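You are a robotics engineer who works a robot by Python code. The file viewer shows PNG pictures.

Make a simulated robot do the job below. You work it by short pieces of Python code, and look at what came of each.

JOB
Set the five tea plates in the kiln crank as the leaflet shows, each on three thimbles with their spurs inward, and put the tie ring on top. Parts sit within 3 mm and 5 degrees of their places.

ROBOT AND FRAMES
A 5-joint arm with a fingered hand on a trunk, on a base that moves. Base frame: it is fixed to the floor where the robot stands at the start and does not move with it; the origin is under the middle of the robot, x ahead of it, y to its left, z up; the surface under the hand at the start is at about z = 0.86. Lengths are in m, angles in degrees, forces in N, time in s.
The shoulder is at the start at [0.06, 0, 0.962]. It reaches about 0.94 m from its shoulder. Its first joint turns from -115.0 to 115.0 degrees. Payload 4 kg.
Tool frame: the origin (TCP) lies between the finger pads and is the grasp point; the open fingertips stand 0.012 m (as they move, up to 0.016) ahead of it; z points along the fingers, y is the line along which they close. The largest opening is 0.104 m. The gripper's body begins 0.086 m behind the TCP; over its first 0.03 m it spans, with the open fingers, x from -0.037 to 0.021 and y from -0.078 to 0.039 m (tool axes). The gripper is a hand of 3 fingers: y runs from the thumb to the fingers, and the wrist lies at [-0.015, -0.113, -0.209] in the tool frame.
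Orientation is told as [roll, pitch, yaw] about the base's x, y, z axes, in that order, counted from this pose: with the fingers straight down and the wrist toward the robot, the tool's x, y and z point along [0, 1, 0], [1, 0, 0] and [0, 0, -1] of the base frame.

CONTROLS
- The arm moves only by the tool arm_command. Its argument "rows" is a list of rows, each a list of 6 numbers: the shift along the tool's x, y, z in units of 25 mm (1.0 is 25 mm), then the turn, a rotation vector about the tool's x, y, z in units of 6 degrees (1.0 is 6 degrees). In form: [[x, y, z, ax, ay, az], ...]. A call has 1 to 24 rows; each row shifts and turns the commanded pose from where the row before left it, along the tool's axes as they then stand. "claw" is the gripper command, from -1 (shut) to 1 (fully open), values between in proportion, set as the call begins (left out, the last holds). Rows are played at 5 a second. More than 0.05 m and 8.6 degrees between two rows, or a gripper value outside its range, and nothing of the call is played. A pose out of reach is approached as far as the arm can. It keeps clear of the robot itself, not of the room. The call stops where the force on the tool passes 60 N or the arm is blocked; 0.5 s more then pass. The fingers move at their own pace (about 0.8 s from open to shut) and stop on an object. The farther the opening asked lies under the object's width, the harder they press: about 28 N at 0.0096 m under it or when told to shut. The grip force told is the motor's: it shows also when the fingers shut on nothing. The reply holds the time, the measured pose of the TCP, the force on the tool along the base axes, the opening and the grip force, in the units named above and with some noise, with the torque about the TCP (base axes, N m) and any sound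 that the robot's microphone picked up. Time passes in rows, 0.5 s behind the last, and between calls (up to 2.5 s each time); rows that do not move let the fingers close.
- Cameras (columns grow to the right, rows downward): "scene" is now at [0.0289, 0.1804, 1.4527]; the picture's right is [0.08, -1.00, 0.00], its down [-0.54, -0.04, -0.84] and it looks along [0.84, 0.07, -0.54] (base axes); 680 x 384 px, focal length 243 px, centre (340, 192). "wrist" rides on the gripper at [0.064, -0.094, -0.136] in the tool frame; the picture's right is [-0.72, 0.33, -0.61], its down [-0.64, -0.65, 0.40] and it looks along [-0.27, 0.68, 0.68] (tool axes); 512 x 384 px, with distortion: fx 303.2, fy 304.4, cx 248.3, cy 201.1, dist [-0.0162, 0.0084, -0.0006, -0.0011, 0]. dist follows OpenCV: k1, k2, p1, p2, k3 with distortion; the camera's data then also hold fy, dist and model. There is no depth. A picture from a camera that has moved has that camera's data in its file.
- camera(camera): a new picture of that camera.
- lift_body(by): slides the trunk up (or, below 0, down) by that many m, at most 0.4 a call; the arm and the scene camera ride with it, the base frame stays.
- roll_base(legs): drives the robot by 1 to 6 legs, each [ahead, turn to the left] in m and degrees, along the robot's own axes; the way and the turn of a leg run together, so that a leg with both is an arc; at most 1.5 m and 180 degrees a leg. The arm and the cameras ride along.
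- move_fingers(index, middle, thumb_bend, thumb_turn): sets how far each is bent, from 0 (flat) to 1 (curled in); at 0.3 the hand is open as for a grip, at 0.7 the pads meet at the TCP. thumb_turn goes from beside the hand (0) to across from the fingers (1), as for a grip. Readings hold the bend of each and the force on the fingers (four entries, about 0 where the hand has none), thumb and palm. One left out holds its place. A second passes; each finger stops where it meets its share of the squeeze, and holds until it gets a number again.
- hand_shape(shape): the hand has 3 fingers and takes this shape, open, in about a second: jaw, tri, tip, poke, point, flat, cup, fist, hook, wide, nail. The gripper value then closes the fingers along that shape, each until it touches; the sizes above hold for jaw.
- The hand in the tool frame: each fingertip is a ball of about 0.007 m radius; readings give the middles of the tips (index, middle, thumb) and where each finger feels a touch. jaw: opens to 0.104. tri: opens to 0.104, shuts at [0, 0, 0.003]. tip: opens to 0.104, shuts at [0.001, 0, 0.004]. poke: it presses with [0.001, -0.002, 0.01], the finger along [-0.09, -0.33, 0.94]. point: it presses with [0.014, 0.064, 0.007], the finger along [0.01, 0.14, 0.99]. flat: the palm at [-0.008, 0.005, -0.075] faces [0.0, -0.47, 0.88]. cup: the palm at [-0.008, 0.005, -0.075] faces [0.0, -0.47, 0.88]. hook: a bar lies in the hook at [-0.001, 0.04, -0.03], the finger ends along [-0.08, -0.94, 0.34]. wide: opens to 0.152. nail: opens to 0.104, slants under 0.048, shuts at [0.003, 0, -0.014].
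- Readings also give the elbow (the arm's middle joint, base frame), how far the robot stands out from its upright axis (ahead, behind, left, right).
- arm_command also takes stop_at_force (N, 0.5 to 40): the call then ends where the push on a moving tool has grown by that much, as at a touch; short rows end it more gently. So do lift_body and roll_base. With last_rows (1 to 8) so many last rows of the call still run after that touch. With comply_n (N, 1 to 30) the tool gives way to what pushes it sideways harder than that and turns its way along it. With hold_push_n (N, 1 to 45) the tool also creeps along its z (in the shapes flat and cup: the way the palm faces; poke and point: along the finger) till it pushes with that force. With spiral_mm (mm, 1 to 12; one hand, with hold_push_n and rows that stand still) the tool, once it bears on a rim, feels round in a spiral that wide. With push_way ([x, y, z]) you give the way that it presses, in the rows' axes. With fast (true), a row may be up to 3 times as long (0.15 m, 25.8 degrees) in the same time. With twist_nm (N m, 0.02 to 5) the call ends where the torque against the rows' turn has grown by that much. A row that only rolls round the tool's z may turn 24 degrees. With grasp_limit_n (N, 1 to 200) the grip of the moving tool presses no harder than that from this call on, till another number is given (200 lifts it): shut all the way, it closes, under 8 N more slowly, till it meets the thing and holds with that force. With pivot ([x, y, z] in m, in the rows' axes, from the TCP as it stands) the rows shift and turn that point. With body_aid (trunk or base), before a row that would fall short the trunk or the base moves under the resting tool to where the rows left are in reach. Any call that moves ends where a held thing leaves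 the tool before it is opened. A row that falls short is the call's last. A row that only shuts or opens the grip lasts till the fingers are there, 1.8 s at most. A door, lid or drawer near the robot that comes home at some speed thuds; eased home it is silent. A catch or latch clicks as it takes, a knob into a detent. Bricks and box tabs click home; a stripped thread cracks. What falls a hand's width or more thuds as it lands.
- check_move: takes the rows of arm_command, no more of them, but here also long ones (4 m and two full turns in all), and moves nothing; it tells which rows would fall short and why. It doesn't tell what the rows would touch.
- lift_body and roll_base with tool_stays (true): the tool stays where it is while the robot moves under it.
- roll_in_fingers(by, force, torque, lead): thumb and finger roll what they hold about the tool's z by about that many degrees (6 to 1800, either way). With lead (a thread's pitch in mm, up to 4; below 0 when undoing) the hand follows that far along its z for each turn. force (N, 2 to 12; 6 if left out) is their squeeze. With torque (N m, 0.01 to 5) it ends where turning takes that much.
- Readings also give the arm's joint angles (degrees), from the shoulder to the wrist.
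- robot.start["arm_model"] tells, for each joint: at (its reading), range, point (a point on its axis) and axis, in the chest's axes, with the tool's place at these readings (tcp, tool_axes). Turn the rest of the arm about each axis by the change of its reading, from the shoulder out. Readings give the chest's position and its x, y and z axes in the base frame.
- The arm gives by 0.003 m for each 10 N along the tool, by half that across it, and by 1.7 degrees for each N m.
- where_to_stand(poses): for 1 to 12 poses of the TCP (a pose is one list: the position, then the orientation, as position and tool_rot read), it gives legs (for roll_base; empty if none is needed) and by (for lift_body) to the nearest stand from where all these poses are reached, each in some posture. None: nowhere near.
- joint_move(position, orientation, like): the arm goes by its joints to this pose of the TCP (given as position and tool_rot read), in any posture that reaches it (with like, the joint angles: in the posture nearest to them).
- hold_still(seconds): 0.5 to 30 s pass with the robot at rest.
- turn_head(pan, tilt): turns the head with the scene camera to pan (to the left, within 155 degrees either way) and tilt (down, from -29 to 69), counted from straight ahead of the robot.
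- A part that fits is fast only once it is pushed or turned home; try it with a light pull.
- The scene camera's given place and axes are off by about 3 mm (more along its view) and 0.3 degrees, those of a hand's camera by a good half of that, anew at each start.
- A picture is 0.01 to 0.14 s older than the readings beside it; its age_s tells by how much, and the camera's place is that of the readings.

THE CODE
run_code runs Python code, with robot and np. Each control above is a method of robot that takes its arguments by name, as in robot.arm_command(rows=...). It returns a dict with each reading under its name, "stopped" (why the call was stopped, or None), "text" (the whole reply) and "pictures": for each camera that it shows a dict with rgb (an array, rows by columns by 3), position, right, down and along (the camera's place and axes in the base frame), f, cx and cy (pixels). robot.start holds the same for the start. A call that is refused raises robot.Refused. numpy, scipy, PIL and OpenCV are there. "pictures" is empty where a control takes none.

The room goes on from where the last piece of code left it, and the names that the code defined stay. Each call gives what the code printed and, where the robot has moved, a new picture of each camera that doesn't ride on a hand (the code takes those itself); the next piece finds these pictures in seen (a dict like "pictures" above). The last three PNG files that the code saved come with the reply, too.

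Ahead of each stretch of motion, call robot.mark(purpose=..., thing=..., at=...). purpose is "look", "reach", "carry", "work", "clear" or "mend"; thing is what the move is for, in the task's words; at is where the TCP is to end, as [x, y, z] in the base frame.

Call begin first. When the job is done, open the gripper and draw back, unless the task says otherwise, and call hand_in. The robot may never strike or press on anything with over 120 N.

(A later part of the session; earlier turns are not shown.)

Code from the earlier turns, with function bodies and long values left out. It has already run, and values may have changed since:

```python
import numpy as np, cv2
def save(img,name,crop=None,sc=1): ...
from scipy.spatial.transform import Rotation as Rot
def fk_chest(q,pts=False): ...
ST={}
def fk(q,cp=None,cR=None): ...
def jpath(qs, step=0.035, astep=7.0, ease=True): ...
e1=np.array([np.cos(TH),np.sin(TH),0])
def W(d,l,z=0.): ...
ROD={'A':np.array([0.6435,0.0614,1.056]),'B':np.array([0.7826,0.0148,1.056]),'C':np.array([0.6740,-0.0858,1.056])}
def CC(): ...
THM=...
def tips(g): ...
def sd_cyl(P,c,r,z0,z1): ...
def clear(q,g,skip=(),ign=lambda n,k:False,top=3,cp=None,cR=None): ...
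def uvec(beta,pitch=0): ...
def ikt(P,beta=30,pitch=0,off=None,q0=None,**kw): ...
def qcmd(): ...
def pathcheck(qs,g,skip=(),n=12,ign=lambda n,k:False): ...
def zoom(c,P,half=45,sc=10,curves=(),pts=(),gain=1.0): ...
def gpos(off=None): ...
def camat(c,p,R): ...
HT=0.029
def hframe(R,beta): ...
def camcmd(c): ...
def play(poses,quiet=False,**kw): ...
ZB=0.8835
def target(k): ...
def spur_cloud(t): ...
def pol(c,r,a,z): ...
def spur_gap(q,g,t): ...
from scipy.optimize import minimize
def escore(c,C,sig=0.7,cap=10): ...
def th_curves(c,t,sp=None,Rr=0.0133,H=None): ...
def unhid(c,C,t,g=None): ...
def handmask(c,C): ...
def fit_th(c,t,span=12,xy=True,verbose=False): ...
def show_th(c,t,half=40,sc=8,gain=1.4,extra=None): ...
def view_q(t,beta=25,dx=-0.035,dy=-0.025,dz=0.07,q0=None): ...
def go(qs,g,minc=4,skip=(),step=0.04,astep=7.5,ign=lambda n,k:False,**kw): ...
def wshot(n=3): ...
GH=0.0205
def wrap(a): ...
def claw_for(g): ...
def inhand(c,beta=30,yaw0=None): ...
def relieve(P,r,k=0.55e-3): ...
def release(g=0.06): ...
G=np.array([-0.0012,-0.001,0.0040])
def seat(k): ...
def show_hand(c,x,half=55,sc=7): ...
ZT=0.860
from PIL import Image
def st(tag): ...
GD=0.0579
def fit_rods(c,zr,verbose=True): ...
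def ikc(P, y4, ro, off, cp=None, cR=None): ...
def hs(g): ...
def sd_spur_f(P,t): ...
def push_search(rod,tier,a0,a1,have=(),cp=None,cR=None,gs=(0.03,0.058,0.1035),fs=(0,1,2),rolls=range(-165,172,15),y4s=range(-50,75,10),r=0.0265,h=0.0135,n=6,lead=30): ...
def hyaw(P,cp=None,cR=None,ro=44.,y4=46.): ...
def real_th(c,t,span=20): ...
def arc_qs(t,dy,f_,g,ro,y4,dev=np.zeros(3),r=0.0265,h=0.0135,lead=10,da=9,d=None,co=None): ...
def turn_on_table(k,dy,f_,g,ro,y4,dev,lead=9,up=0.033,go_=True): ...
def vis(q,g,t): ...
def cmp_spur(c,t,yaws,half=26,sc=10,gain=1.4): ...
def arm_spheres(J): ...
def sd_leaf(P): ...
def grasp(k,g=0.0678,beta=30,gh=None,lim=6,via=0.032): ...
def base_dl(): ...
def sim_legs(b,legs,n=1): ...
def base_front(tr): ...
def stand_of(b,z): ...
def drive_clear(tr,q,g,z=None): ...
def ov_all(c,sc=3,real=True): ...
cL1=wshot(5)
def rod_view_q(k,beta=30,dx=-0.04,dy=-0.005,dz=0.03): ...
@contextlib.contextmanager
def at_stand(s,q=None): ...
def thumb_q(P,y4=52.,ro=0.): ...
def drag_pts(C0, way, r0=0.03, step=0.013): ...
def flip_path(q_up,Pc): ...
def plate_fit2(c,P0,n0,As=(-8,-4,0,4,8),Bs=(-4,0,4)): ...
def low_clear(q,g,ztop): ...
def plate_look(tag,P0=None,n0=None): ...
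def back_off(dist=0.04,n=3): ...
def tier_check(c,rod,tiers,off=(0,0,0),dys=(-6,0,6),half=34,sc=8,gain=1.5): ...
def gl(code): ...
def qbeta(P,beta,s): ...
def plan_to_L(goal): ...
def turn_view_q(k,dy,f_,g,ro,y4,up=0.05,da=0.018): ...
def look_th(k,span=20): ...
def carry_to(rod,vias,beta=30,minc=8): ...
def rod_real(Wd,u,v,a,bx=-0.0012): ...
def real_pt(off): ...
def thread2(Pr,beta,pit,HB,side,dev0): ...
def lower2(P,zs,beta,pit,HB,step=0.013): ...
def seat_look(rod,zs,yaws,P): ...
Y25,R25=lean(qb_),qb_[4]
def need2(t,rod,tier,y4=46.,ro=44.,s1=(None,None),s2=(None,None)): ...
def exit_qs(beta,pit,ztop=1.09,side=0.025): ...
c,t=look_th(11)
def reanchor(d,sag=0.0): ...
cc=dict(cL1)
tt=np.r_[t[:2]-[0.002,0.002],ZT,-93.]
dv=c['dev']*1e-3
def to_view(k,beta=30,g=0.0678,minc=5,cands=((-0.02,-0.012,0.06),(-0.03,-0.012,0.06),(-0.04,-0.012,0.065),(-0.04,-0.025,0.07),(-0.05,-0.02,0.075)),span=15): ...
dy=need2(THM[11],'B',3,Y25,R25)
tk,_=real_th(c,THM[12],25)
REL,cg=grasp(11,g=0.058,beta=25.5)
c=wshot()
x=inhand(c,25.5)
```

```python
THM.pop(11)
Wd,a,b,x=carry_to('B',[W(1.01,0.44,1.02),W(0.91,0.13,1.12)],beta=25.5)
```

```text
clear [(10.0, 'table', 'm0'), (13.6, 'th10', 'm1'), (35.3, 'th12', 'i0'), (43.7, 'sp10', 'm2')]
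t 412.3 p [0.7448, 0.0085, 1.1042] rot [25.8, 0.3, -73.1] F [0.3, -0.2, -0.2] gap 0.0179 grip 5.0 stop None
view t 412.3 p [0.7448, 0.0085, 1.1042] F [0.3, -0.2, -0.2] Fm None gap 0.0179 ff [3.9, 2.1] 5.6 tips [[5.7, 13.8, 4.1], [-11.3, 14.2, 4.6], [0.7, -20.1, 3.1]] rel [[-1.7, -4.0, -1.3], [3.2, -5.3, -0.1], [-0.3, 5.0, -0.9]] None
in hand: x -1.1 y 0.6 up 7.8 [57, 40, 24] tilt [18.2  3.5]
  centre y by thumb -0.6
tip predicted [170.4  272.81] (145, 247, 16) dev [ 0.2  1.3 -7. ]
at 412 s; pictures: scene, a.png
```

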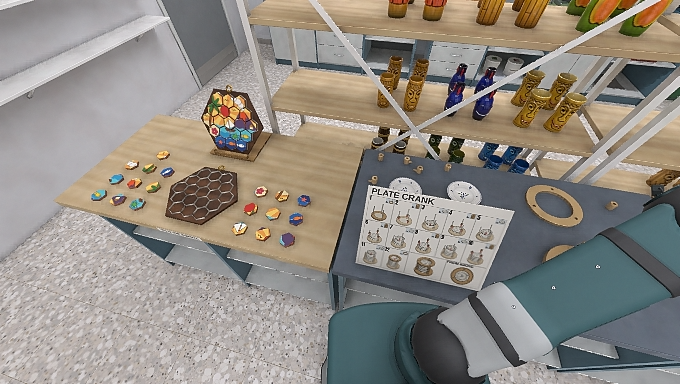

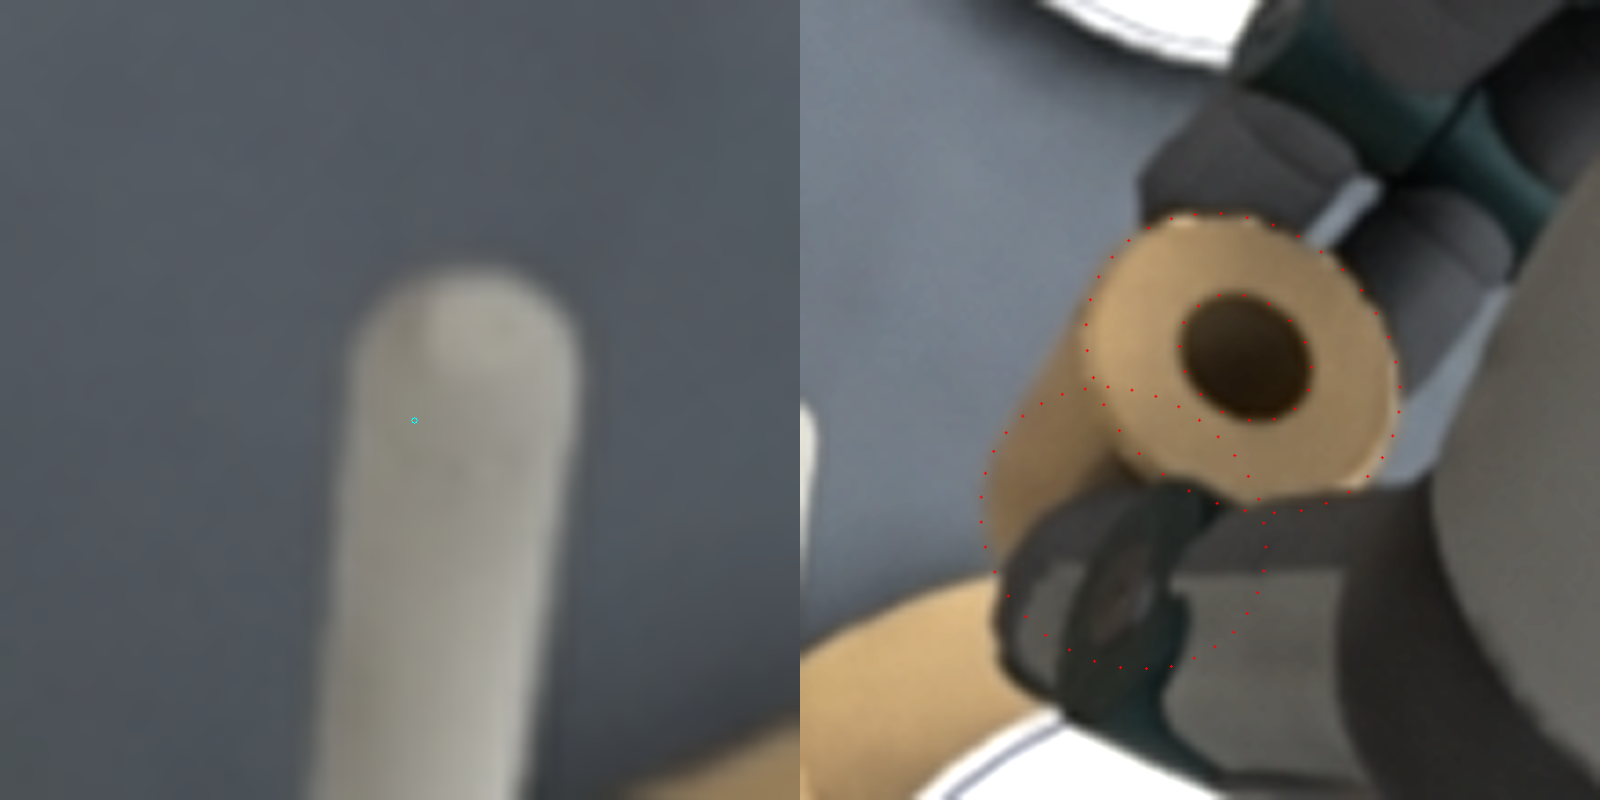

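```python
u_,v_=145+478/16-0.5,247+322/16-0.5
Pr=rod_real(Wd,u_,v_,a); print(Pr,(Pr-ROD['B'])*1e3); assert np.linalg.norm(Pr-ROD['B'])<0.005; Pr=0.5*(Pr+ROD['B'])
reanchor(Wd['dev']*1e-3,-0.0015)
BETA,PIT=19.5,0.4; HB=x[:3]+HT*uvec(18.3,PIT)
P,r=thread2(Pr,BETA,PIT,HB,-0.02*a,np.zeros(3)); st('thread'); c=wshot(); save(c['rgb'],'w.png',sc=2)
```

```text
[0.78294572 0.01542676 1.056     ] [-0.45427628 -1.97323762  0.        ]
error above the tip [ 1.4 -0.9 -0.9]
t 415.5 p [0.7834, 0.0167, 1.0652] rot [19.7, -0.2, -64.5] F [2.4, -0.1, -0.8] gap 0.0178 grip 5.7 stop stopped in row 7: the force on the tool changed by as much as was asked; the commanded pose now lies on the row's line, as far along as the tool got
None real [0.7837 0.0174 1.0399]
thread t 415.5 p [0.7834, 0.0167, 1.0652] F [2.4, -0.1, -0.8] Fm None gap 0.0178 ff [5.0, 2.3] 5.4 tips [[6.8, 15.6, 3.8], [-11.3, 14.2, 4.6], [0.7, -20.1, 3.1]] rel [[-2.1, -4.7, 0.1], [3.7, -4.6, -0.1], [0.1, 6.0, 1.2]] stopped in row 7: the force on the tool changed by as much as was asked; the commanded pose now lies on the row's line, as far along as the tool got
at 415 s; pictures: scene, w.png
```

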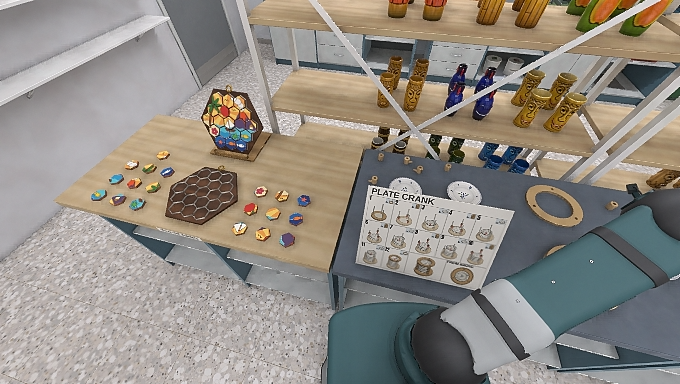

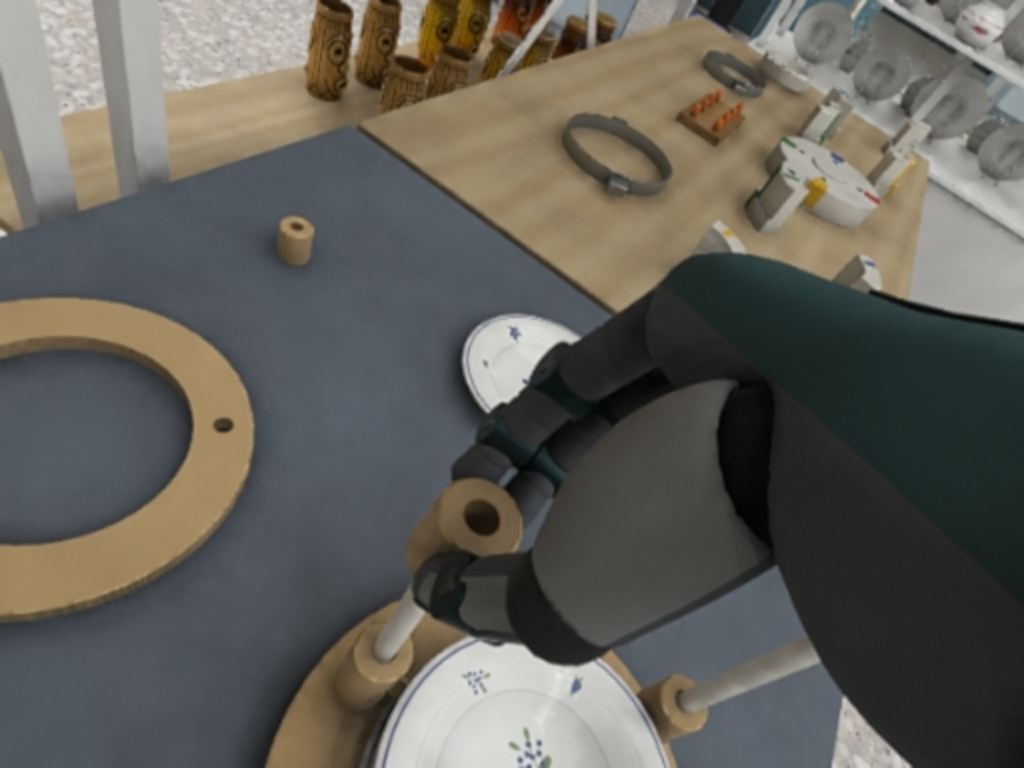

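```python
x=inhand(c,18); Image.fromarray(show_hand(c,x)).save('a.png')
top=real_pt(x[:3]); bot=real_pt(x[:3]+HT*uvec(x[3],x[4]-3.3)); print(top,bot,ROD['B'])
cc=camat(c,*c['tool']); o3=None
ccc=dict(c); ccc['cmd']=c['tool']; print(fit_rods(ccc,{'B':(0.95,1.01),'C':(0.95,1.03)})*1e3)
```

```text
in hand: x -0.2 y 0.2 up 9.1 [51, 40, 21] tilt [13.9  4. ]
[0.78279231 0.01736744 1.07014393] [0.78533724 0.01884177 1.04129346] [0.7834 0.0174 1.056 ]
B 13 [0.95 0.31] 1.95 width 1.02
[1.84960078 0.59806833]
at 415 s; pictures: a.png
```

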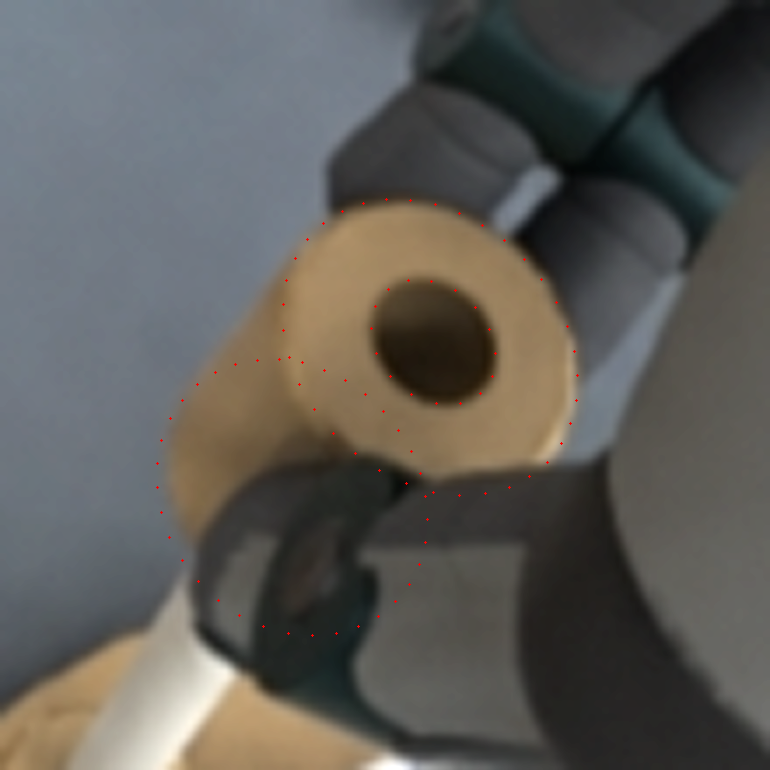

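```python
Gp=x[:3]+0.009*uvec(x[3],0.7); Pg=gpos(Gp); Pg[:2]+=[0.0020,0.0008]
poses=[]; q=qcmd()
for dz,be in ((-0.001,19.7),(-0.005,20),(-0.010,20.5),(-0.015,21),(-0.020,22),(-0.026,23.5),(-0.032,25),(-0.032,25),(-0.032,25)):
    q,e=ikt(Pg+[0,0,dz],be,PIT,Gp,q); poses.append(fk(q))
r=play(poses,stop_at_force=4.5); st('on'); BETA=25.; HB=Gp+0.020*uvec(BETA,PIT); print(real_pt(HB)); c=wshot(); save(c['rgb'],'w.png',sc=2)
```

```text
t 417.6 p [0.783, 0.0175, 1.0338] rot [25.2, -0.2, -69.8] F [2.4, -1.5, 0.2] gap 0.0179 grip 6.0 stop None
on t 417.6 p [0.783, 0.0175, 1.0338] F [2.4, -1.5, 0.2] Fm [0.83, -2.48, 0.74] gap 0.0179 ff [5.1, 3.9] 5.2 tips [[6.8, 15.6, 3.8], [-11.3, 14.2, 4.6], [-0.1, -19.6, 2.9]] rel [[-2.6, -4.9, 0.2], [2.2, -4.9, -0.2], [0.4, 5.3, 0.0]] None
[0.78368215 0.0188302  1.00987125]
at 418 s; pictures: scene, w.png
```

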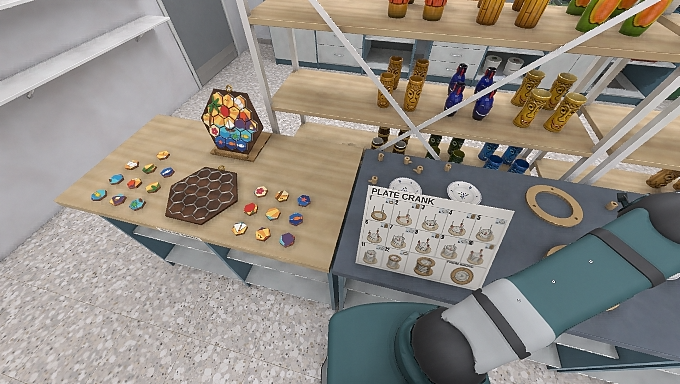

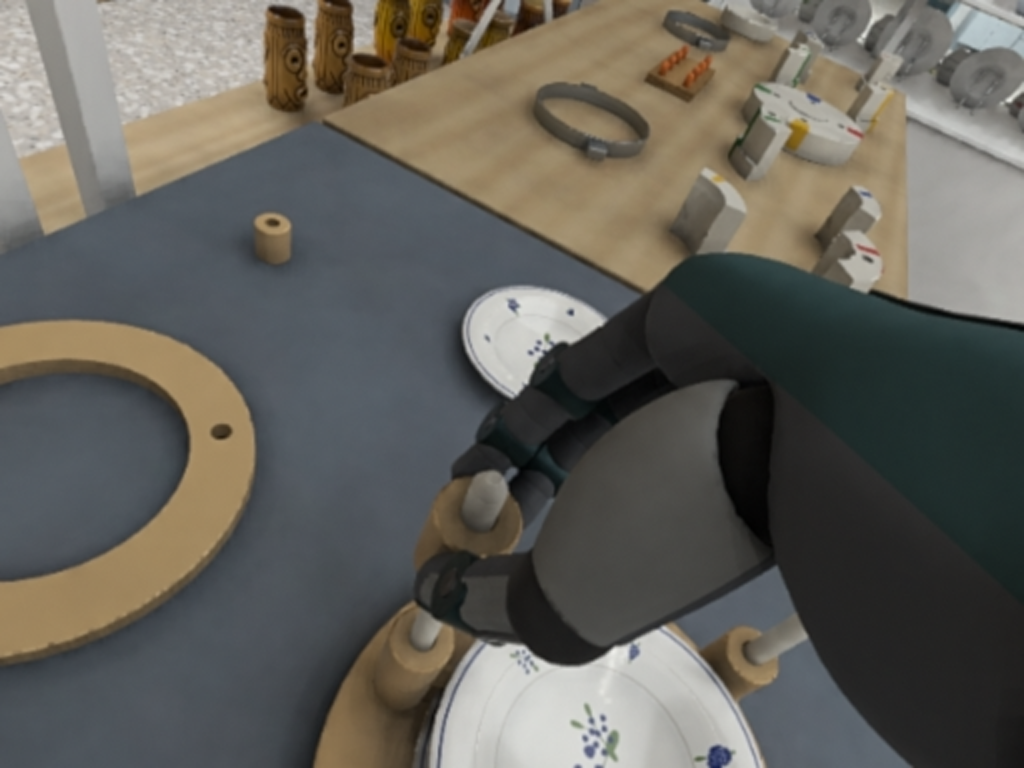

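```python
P=relieve(gpos(HB),r); zs=seat('B'); qe,_=ikt([*P[:2],zs],BETA,PIT,HB,ST['q']); print(clear(qe,0.022,top=5))
r=lower2(P,zs,BETA,PIT,HB); st('low'); print('predicted yaw',(ST['r']['tool_rot'][2]+REL)%360)
c=seat_look('B',zs,[188,192,196],P)
```

```text
[(5.6, 'rodB', 't0'), (10.6, 'th2', 'm0'), (12.7, 'rodA', 'roll'), (20.8, 'pl0', 'm0'), (31.3, 'sp2', 'm0')]
t 420.4 p [0.7843, 0.0162, 0.9678] rot [25.1, -0.2, -69.9] F [0.7, 0.2, 2.2] gap 0.0179 grip 6.1 stop stopped in row 5: the force on the tool changed by as much as was asked; the commanded pose now lies on the row's line, as far along as the tool got
bottom at [0.7844 0.0169 0.9439] [0.7849 0.0175 0.9439] seat 0.9415
low t 420.4 p [0.7843, 0.0162, 0.9678] F [0.7, 0.2, 2.2] Fm None gap 0.0179 ff [4.3, 2.9] 6.6 tips [[6.8, 15.6, 3.8], [-11.3, 14.2, 4.6], [1.3, -20.1, 2.8]] rel [[-3.2, -4.6, -0.6], [2.6, -5.1, 0.2], [-0.5, 7.3, 0.8]] stopped in row 5: the force on the tool changed by as much as was asked; the commanded pose now lies on the row's line, as far along as the tool got
predicted yaw 194.23903069634264
at 420 s; pictures: scene, a.png, w.png
```

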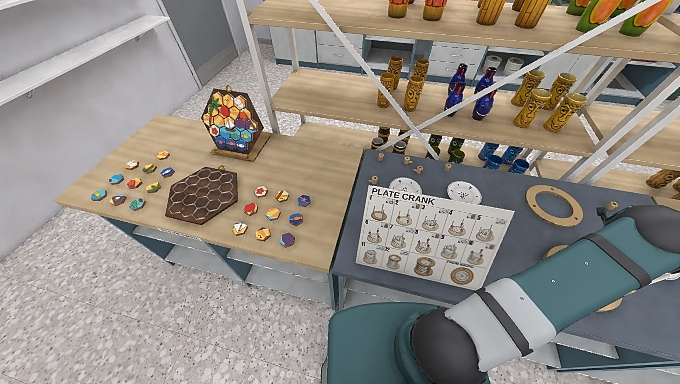

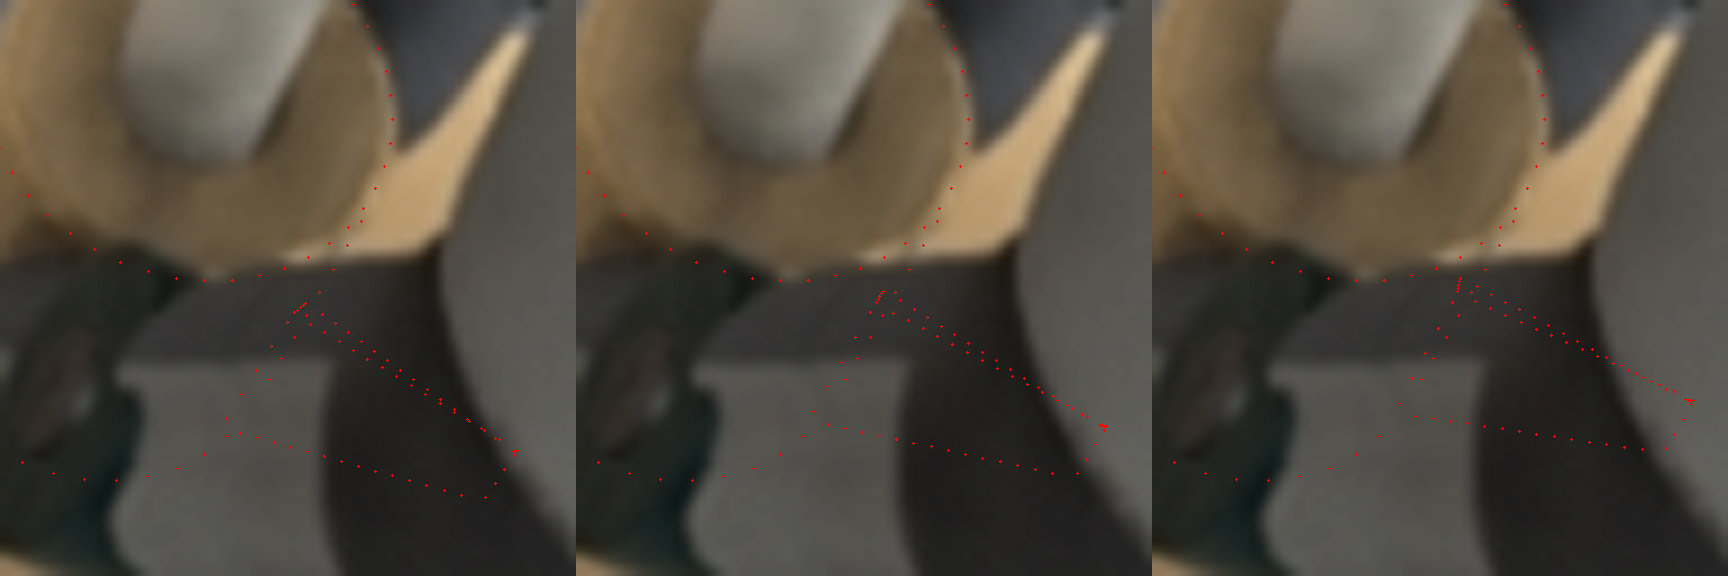

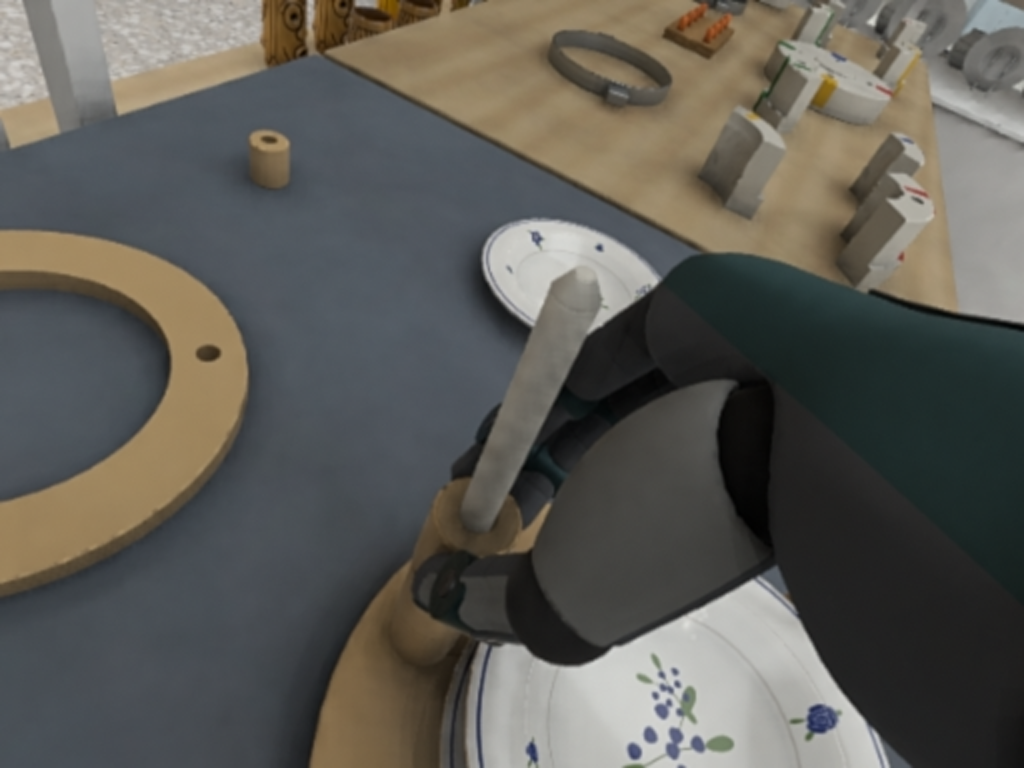

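```python
THM[11]=np.r_[ROD['B'][:2],zs,194.]
robot.mark(purpose='clear',thing='thimble',at=list(map(float,gpos()+[0,0,0.1])))
release(0.0678); c=wshot(4); cc=dict(c); cc['cmd']=c['tool']; tt=np.r_[real_pt(HB)[:2],zs,192]
Image.fromarray(cmp_spur(cc,tt,[188,192,196],half=36,sc=8)).save('a.png')
```

```text
t 422.0 p [0.7844, 0.0162, 0.9675] rot [25.1, -0.2, -69.9] F [0.0, -0.2, -0.5] gap 0.065 grip 0.1 stop None
at 422 s; pictures: scene, a.png
```

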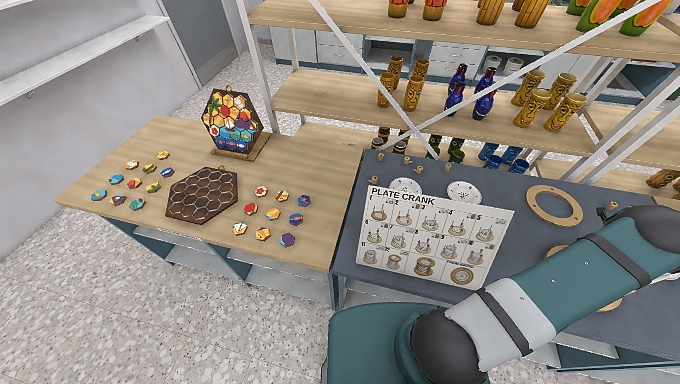

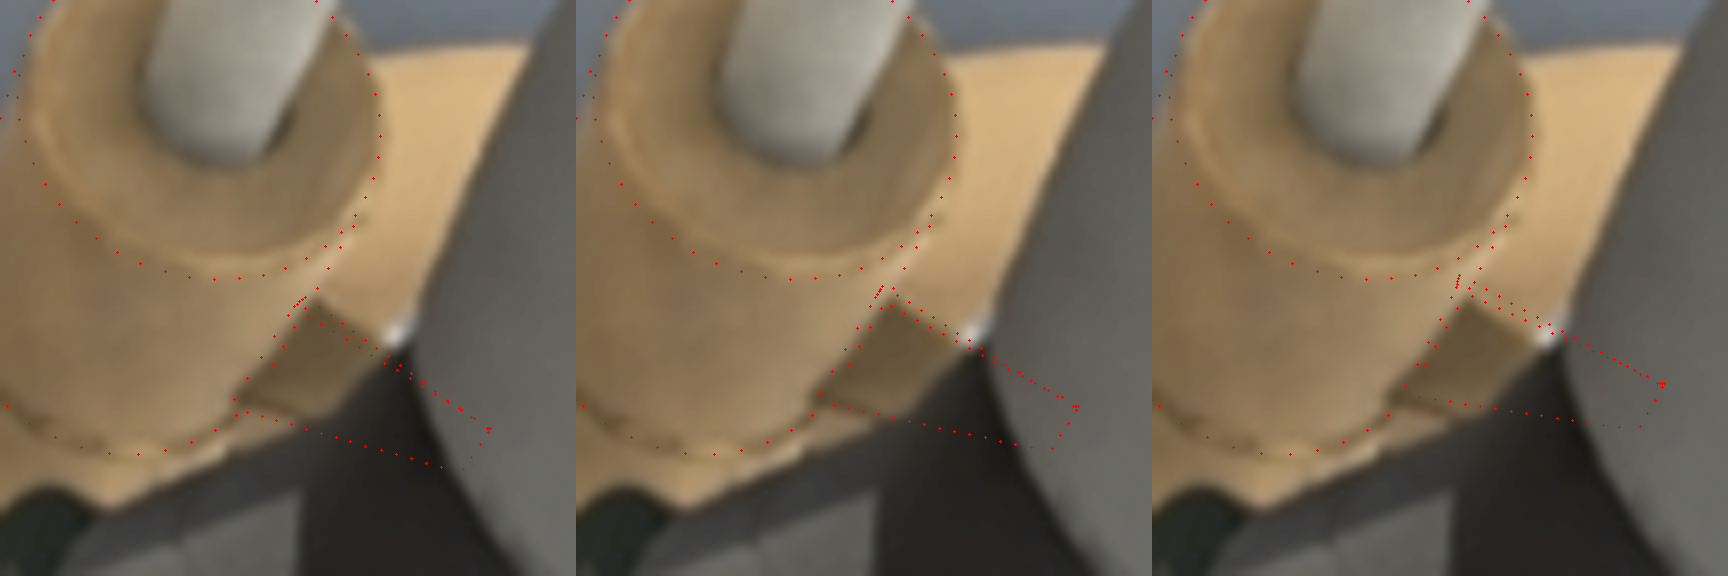

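```python
cc2=dict(c); cc2.update(camat(c,*c['tool'])); cc2['cmd']=c['tool']
def body_fit(cc,tt,dz=True):
    b0_,_=th_curves(cc,tt); M=[handmask(cc,C)&unhid(cc,C,tt) for C in b0_]
    def sc(x,sig):
        t_=tt+np.r_[x[:3]*1e-3,0]; b_,_=th_curves(cc,t_,Rr=0.0131); return -sum((escore(cc,C,sig)*m).sum() for C,m in zip(b_,M))+0.3*x[2]**2
    x=np.zeros(3)
    for sig in (1.2,0.7): x=minimize(sc,x,args=(sig,),method='Nelder-Mead',options=dict(xatol=.03,fatol=.01,initial_simplex=np.vstack([x,x+0.7*np.eye(3)]))).x
    return tt+np.r_[x*1e-3,0]
tb=body_fit(cc2,tt); print(tb-tt)
ims=[]
for y_ in (186,189,192):
    t_=np.r_[tb[:3],y_]; b_,s_=th_curves(cc2,t_,Rr=0.0131); ims.append(zoom(cc2,pol(tb,0.011,190,zs+0.014)[None],22,13,curves=b_+s_,gain=1.6))
Image.fromarray(np.hstack(ims)).save('a.png')
```

```text
[ 0.00048343 -0.00113851 -0.00032628  0.        ]
at 422 s; pictures: a.png
```

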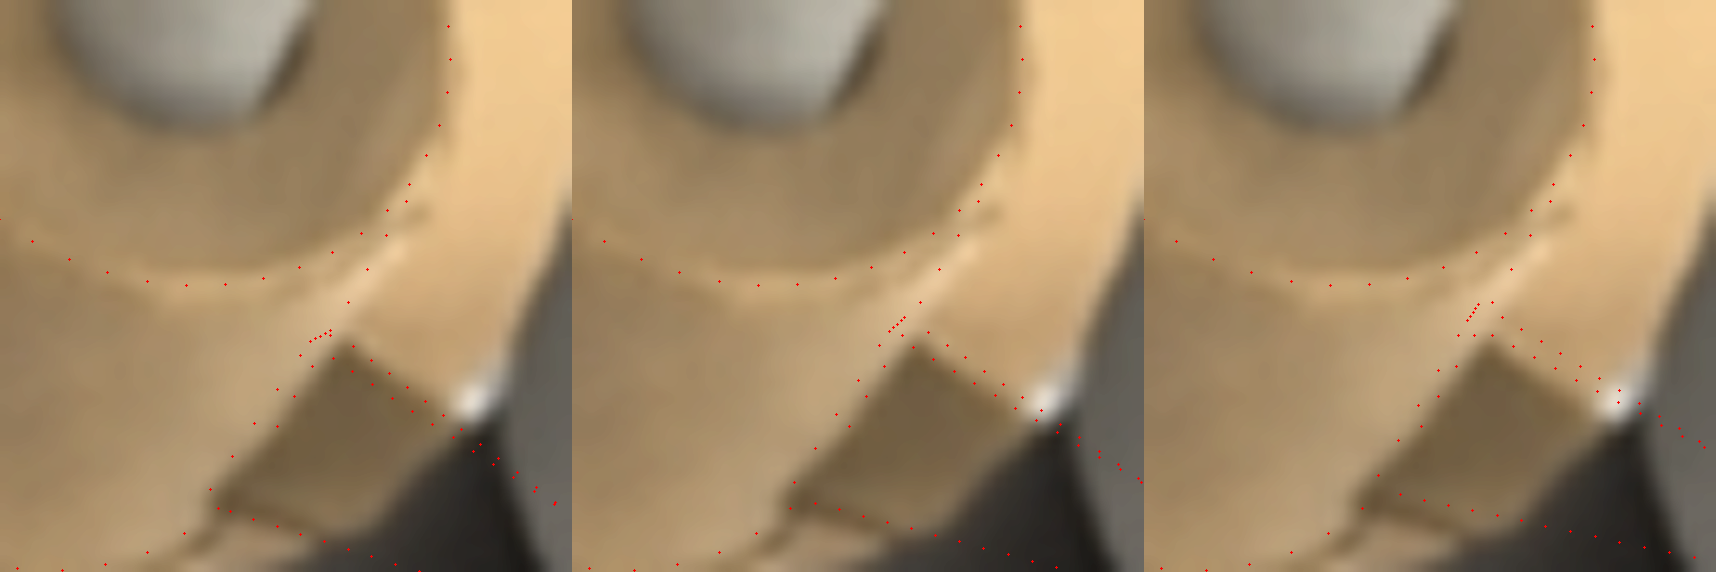

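```python
def fclear(q,g,t,own,stack,cp=None,cR=None,others=()):
    cp=ST['cp'] if cp is None else cp; cR=ST['cR'] if cR is None else cR
    p,R,J=fk_chest(q,True); p=cp+cR@p; R=cR@R; J=[cp+cR@j for j in J]; S,fin,N=hs(g); A,NA=arm_spheres(J)
    X=np.vstack([p+S[:,:3]@R.T,A[:,:3]]); rad=np.r_[S[:,3],A[:,3]]; fin=np.r_[fin,[False]*len(A)]; N=np.r_[N,NA]
    mine=np.char.startswith(N,'imt'[own]+'0') if own is not None else np.zeros(len(N),bool)
    D={'plate':sd_cyl(X,CC(),0.0705,0.88,t[2]-0.0065),'base':sd_cyl(X,CC(),0.111,0.8,ZB),'table':X[:,2]-ZT,'spur':np.where(mine,1,sd_spur_f(X,t)),'shelf':1.155-X@e1}
    for k,v in ROD.items():
        D['rod'+k]=sd_cyl(X,v,0.005,ZB,v[2]); D['th'+k]=sd_cyl(X,v,0.013,ZB,stack[k])+0.002*mine
    for i,o_ in enumerate(others): D['osp%d'%i]=sd_spur_f(X,o_)
    D['leaflet']=sd_leaf(X)-0.005
    best=(1,)
    for k,v in D.items():
        v=(v-rad)*np.where(fin,2,1); i=np.argmin(v)
        if v[i]<best[0]: best=(v[i],k,str(N[i]))
    return best
o=push_search('B',3,188.5,192,('A',),gs=(0.058,0.0678),rolls=range(10,60,7),y4s=range(26,52,4),n=14)
```

```text
B 3 188.5 192 123 found
   (np.float64(11.9), 0.058, 't', 24, 46, ('rodA', 'roll'))
   (np.float64(11.5), 0.058, 't', 24, 42, ('spur', 't1'))
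   (np.float64(11.0), 0.058, 't', 31, 42, ('spur', 't1'))
   (np.float64(10.9), 0.058, 't', 24, 38, ('spur', 't1'))
   (np.float64(10.8), 0.0678, 't', 24, 46, ('spur', 't1'))
   (np.float64(10.3), 0.058, 't', 31, 38, ('spur', 't1'))
   (np.float64(10.2), 0.058, 't', 24, 34, ('spur', 't1'))
   (np.float64(10.2), 0.0678, 't', 24, 42, ('spur', 't1'))
   (np.float64(9.9), 0.058, 't', 38, 38, ('spur', 't1'))
   (np.float64(9.9), 0.058, 't', 38, 42, ('rodA', 'roll'))
   (np.float64(9.6), 0.058, 't', 31, 34, ('spur', 't1'))
   (np.float64(9.5), 0.058, 't', 24, 30, ('spur', 't1'))
   (np.float64(9.5), 0.0678, 't', 24, 38, ('spur', 't1'))
   (np.float64(9.5), 0.0678, 't', 31, 42, ('spur', 't1'))
at 422 s; pictures: none, as the robot has not moved
```

```python
def rod_push(k,t,y_goal,f_,g,ro,y4,lead=7,minc=3):
    # t: thimble pose in measured coordinates
    dev=ST['p']-ST['cmd'][0]; reanchor(dev); t=np.array(t,float); THM[k]=t.copy()
    qs,t1=arc_qs(t,y_goal-t[3],f_,g,ro,y4,np.zeros(3),lead=lead,d=0.0)
    pc=pathcheck([qcmd(),qs[0]],g,ign=lambda n,kk:n=='imt'[f_]+'0' and kk.startswith('sp')); print(pc); assert pc[0][0]>minc
    robot.mark(purpose='work',thing='thimble',at=list(map(float,fk(qs[-1])[0])))
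    r=play(jpath([qcmd(),qs[0]],step=0.012,astep=4),claw=claw_for(g),quiet=True)
    e=ST['p']-ST['cmd'][0]; print('error before contact',(e*1e3).round(1)); reanchor(e*0.8)
    off=tips(g)[f_]; tp=fk(qs[-1])[0]+fk(qs[-1])[1]@off; sg=np.sign(y_goal-t[3]); back=pol([0,0],0.004,t1[3]-sg*90,0)
    r=play([fk(q) for q in qs[1:]+qs[-1:]+[ikc(tp+back+[0,0,0.002],y4,ro,off)]]); st('pushed'); THM[k]=t1; return t1
tb[3]=188.5
t1=rod_push(11,tb,192,2,0.0678,31,40)
a_,b_=hframe(ST['cmd'][1],20)
for da,db,dz in ((0,0,0.03),(0.01,0,0.04),(0,-0.01,0.04),(0,-0.02,0.04),(0.0,-0.02,0.06),(-0.01,-0.02,0.05)):
    q=ikc(gpos()+da*a_+db*b_+[0,0,dz],40,31,G); print(da,db,dz,vis(q,0.0678,t1),clear(q,0.0678)[0])
```

```text
contact offsets 20.7 20.6
[(5.4, 'th11', 't0'), (7.5, 'sp11', 't1'), (9.6, 'th2', 't0'), (10.3, 'rodB', 'palm')]
error before contact [ 1.7  0.7 -0.3]
t 424.8 p [0.7722, -0.0138, 0.9586] rot [19.4, 1.2, -67.2] F [0.7, 0.4, 0.8] gap 0.0651 grip 0.1 stop None
pushed t 424.8 p [0.7722, -0.0138, 0.9586] F [0.7, 0.4, 0.8] Fm None gap 0.0651 ff [0.0, 0.1] 0.1 tips [[5.8, 38.6, 4.3], [-10.6, 39.6, 3.6], [0.7, -40.6, 2.7]] rel [None, None, None] None
0 0 0.03 (np.float64(0.25), array([201., 320.])) (13.9, 'rodB', 't0')
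0.01 0 0.04 (np.float64(0.0), array([211., 332.])) (7.4, 'rodB', 't0')
0 -0.01 0.04 (np.float64(0.44), array([204., 310.])) (21.2, 'rodB', 't0')
0 -0.02 0.04 (np.float64(0.78), array([210., 297.])) (29.7, 'rodB', 't0')
0.0 -0.02 0.06 (np.float64(0.58), array([204., 307.])) (29.7, 'rodB', 't0')
-0.01 -0.02 0.05 (np.float64(1.0), array([194., 296.])) (35.1, 'rodB', 't0')
at 425 s; pictures: scene
```

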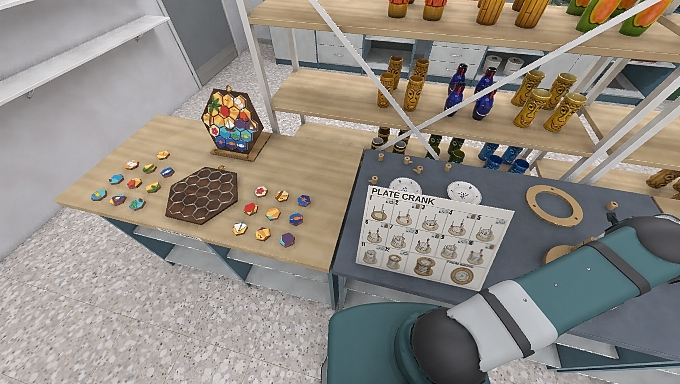

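```python
robot.mark(purpose='clear',thing='thimble',at=list(map(float,gpos()+[0,0,0.1])))
q1=ikc(gpos()-0.006*b_+[0,0,0.015],40,31,G); q2=ikc(gpos()-0.01*a_-0.02*b_+[0,0,0.05],40,31,G)
go([q1,q2],0.0678,minc=1.5,step=0.02,ign=lambda n,k:n=='t0' and k=='sp11')
def spur_measure(k,yaws,half=26,sc=11):
    c=wshot(4); cc=dict(c); cc.update(camat(c,*c['tool'])); cc['cmd']=c['tool']; t=THM[k].copy()
    best=None
    for dx in (-1.5,0,1.5):
        for dy_ in (-1.5,0,1.5):
            tb=body_fit(cc,t+[dx*1e-3,dy_*1e-3,0,0]); b_,_=th_curves(cc,tb,Rr=0.0131); s=sum((escore(cc,C,0.7)*(handmask(cc,C)&unhid(cc,C,tb))).sum() for C in b_)
            if best is None or s>best[0]: best=(s,tb)
    tb=best[1]; tf=fit_th(cc,tb,10,xy=False); print('offset',((tb-t)[:3]*1e3).round(1),'yaw fit',round(tf[3],1)); ims=[]
    for y_ in yaws:
        b_,s_=th_curves(cc,np.r_[tb[:3],y_],Rr=0.0131); ims.append(zoom(cc,pol(tb,0.011,yaws[1],tb[2]+0.017)[None],half,sc,curves=b_+s_,gain=1.5))
    Image.fromarray(np.hstack(ims)).save('a.png'); return c,tf
c,tf=spur_measure(11,[189,192,195])
```

```text
clear [(7.2, 'th11', 't0'), (9.8, 'sp11', 't1'), (12.2, 'th2', 't0'), (13.9, 'rodB', 't0')]
t 426.1 p [0.7547, 0.001, 1.0078] rot [19.5, 1.2, -67.1] F [0.6, 0.2, 0.2] gap 0.0651 grip 0.1 stop None
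offset [-0.9  0.6  1.3] yaw fit 197.4
at 426 s; pictures: scene, a.png
```

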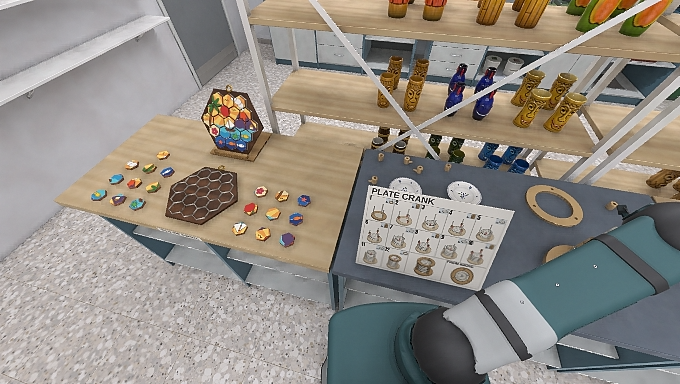

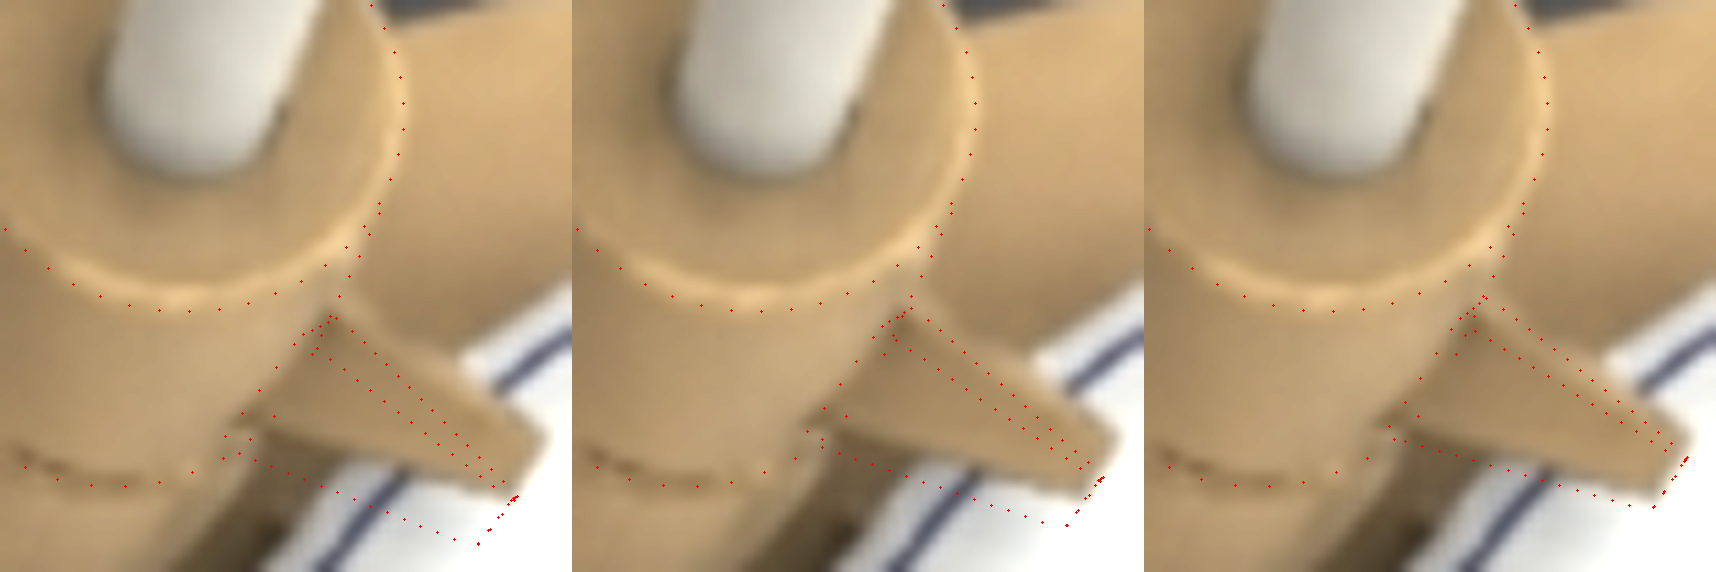

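```python
THM[11]=tf.copy(); print(tips(0.0678),tips(0.058),tips(0.03),ST['r']['fingertips'])
o=push_search('B',3,197.4,192,('A',),gs=(0.03,0.058,0.0678,0.1035),fs=(0,1),rolls=range(-30,100,10),y4s=range(10,56,5),n=0)
cnt=0
for o1 in o:
    f_='imt'.index(o1[2]); q=ikc(pol(tf,0.0265,192+21,tf[2]+0.0135),o1[4],o1[3],tips(o1[1])[f_]); v_=vis(q,o1[1],tf)
    if o1[0]>5 and cnt<25: print(o1,v_[0]); cnt+=1
```

```text
[[ 0.00656625  0.03936339  0.00478565]
 [-0.01137138  0.03989693  0.00432858]
 [-0.00015715 -0.04043957  0.0028    ]] [[ 0.0062008   0.03584272  0.00400014]
 [-0.0108001   0.03584506  0.00439999]
 [-0.00029997 -0.03644524  0.0028    ]] [[ 0.00604993  0.02301673  0.004     ]
 [-0.01082238  0.02266693  0.00433308]
 [-0.00026643 -0.02331871  0.00285147]] [[0.0058, 0.0386, 0.0043], [-0.0106, 0.0396, 0.0036], [0.0007, -0.0406, 0.0027]]
B 3 197.4 192 288 found
(np.float64(17.1), 0.03, 'i', 20, 25, ('thB', 'i0')) 0.64
(np.float64(17.1), 0.03, 'i', 20, 30, ('thB', 'i0')) 0.64
(np.float64(17.1), 0.0678, 'i', 30, 10, ('thB', 'i0')) 0.64
(np.float64(17.0), 0.03, 'i', 20, 20, ('rodB', 'palm')) 0.64
(np.float64(17.0), 0.0678, 'i', 30, 15, ('thB', 'i0')) 0.64
(np.float64(17.0), 0.0678, 'i', 30, 20, ('thB', 'i0')) 0.64
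(np.float64(17.0), 0.0678, 'i', 30, 25, ('thB', 'i0')) 0.64
(np.float64(16.7), 0.058, 'i', 30, 25, ('spur', 'm0')) 0.64
(np.float64(16.6), 0.058, 'i', 30, 30, ('plate', 'm0')) 0.64
(np.float64(16.5), 0.03, 'i', 20, 15, ('rodB', 'palm')) 0.64
(np.float64(16.4), 0.03, 'i', 30, 30, ('spur', 'm0')) 0.64
(np.float64(16.3), 0.058, 'i', 30, 20, ('spur', 'm0')) 0.64
(np.float64(16.1), 0.0678, 'i', 40, 25, ('spur', 'm0')) 0.64
(np.float64(16.0), 0.03, 'i', 30, 25, ('spur', 'm0')) 0.64
(np.float64(16.0), 0.058, 'i', 30, 15, ('spur', 'm0')) 0.64
(np.float64(16.0), 0.0678, 'i', 30, 30, ('spur', 'i1')) 0.64
(np.float64(15.8), 0.058, 'i', 20, 30, ('thB', 'i1')) 0.64
(np.float64(15.7), 0.058, 'i', 20, 25, ('thB', 'i1')) 0.64
(np.float64(15.7), 0.058, 'i', 30, 10, ('spur', 'm0')) 0.64
(np.float64(15.6), 0.03, 'i', 30, 20, ('spur', 'm0')) 0.64
(np.float64(15.6), 0.0678, 'i', 40, 20, ('spur', 'm0')) 0.64
(np.float64(15.5), 0.0678, 'i', 20, 30, ('thB', 'i1')) 0.64
(np.float64(15.4), 0.058, 'i', 20, 20, ('rodB', 'palm')) 0.64
(np.float64(15.3), 0.03, 'i', 30, 15, ('spur', 'm0')) 0.64
(np.float64(15.3), 0.0678, 'i', 20, 25, ('thB', 'i1')) 0.64
at 426 s; pictures: none, as the robot has not moved
```

```python
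def spur_look(t,yaws,half=26,sc=11,refit=True):
    c=wshot(4); cc=dict(c); cc.update(camat(c,*c['tool'])); cc['cmd']=c['tool']; tb=body_fit(cc,np.array(t,float)) if refit else np.array(t,float)
    tf=fit_th(cc,tb,8,xy=False); print('offset',((tb-t)[:3]*1e3).round(1),'yaw fit',round(tf[3],1),'dev',((ST['p']-ST['cmd'][0])*1e3).round(1)); ims=[]
    for y_ in yaws:
        b_,s_=th_curves(cc,np.r_[tb[:3],y_],Rr=0.0131); ims.append(zoom(cc,pol(tb,0.013,yaws[1],tb[2]+0.017)[None],half,sc,curves=b_+s_,gain=1.5))
    Image.fromarray(np.hstack(ims)).save('a.png'); return c,tf
t=THM[11].copy(); t[2]=zs; reanchor(ST['p']-ST['cmd'][0]); g_,ro_,y4_=0.0678,30,30; off=tips(g_)[0]
qpre=ikc(pol(t,0.0265,t[3]+20.7+7,t[2]+0.0135),y4_,ro_,off); qab=ikc(pol(t,0.028,t[3]+20.7+12,t[2]+0.04),y4_,ro_,off)
robot.mark(purpose='mend',thing='thimble',at=list(map(float,fk(qpre)[0])))
go([qab,qpre],g_,minc=2,step=0.018,astep=6); st('pre')
c,tf=spur_look(t,[194,197,200]); print('gap to spur',spur_gap(ST['q'],g_,tf),np.min(np.linalg.norm(spur_cloud(tf)-real_pt(off),axis=1))-0.007)
```

```text
clear [(2.3, 'sp11', 'i0'), (5.5, 'th11', 'i0'), (10.8, 'pl0', 'm0'), (11.0, 'th2', 'i0')]
t 427.4 p [0.7441, 0.0301, 0.9642] rot [14.7, 10.5, -65.8] F [0.1, -0.1, -0.3] gap 0.0651 grip 0.1 stop None
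pre t 427.4 p [0.7441, 0.0301, 0.9642] F [0.1, -0.1, -0.3] Fm None gap 0.0651 ff [0.0, 0.0] 0.0 tips [[5.8, 38.6, 4.3], [-10.6, 39.6, 3.6], [0.7, -40.6, 2.7]] rel [None, None, None] None
offset [ 0.7  0.4 -0.2] yaw fit 197.7 dev [ 0.8  0.2 -0.6]
gap to spur 0.003305861592138792 0.0025222130217547
at 427 s; pictures: scene, a.png
```

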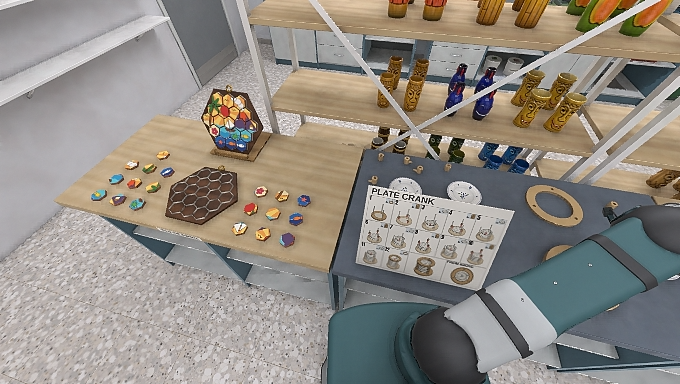

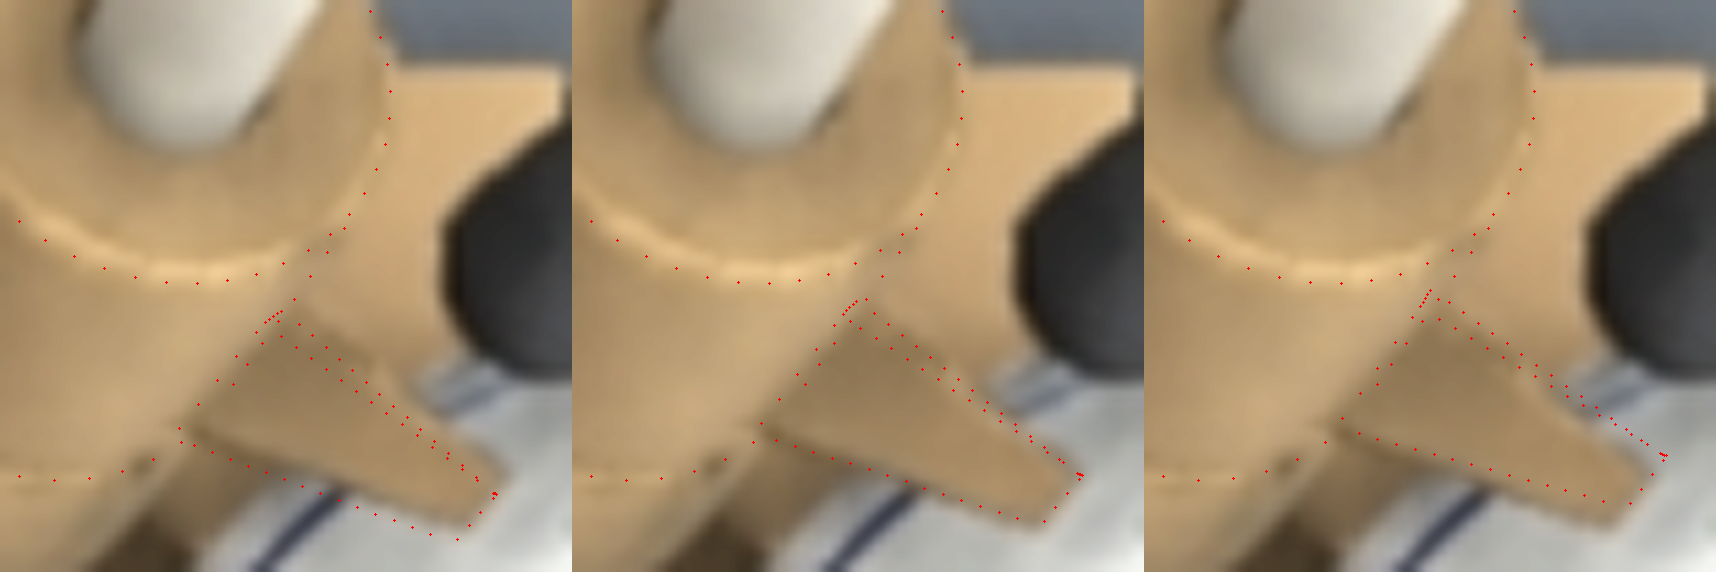

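```python
def nudge(dist,yaw,sg,off,y4,ro):
    tp=gpos(off); d_=pol([0,0],1,yaw+sg*90,0); d_[2]=0; n=max(1,int(np.ceil(abs(dist)/0.0025)))
    return play([fk(ikc(tp+d_*dist*s,y4,ro,off)) for s in np.linspace(0,1,n+1)[1:]],quiet=True)
nudge(0.0052,203,-1,off,y4_,ro_); c,tf=spur_look(np.r_[tf[:3],193],[189,192,195])
```

```text
offset [-0.4 -0.8  0.1] yaw fit 195.5 dev [-0.8  0.4  0.3]
at 428 s; pictures: scene, a.png
```

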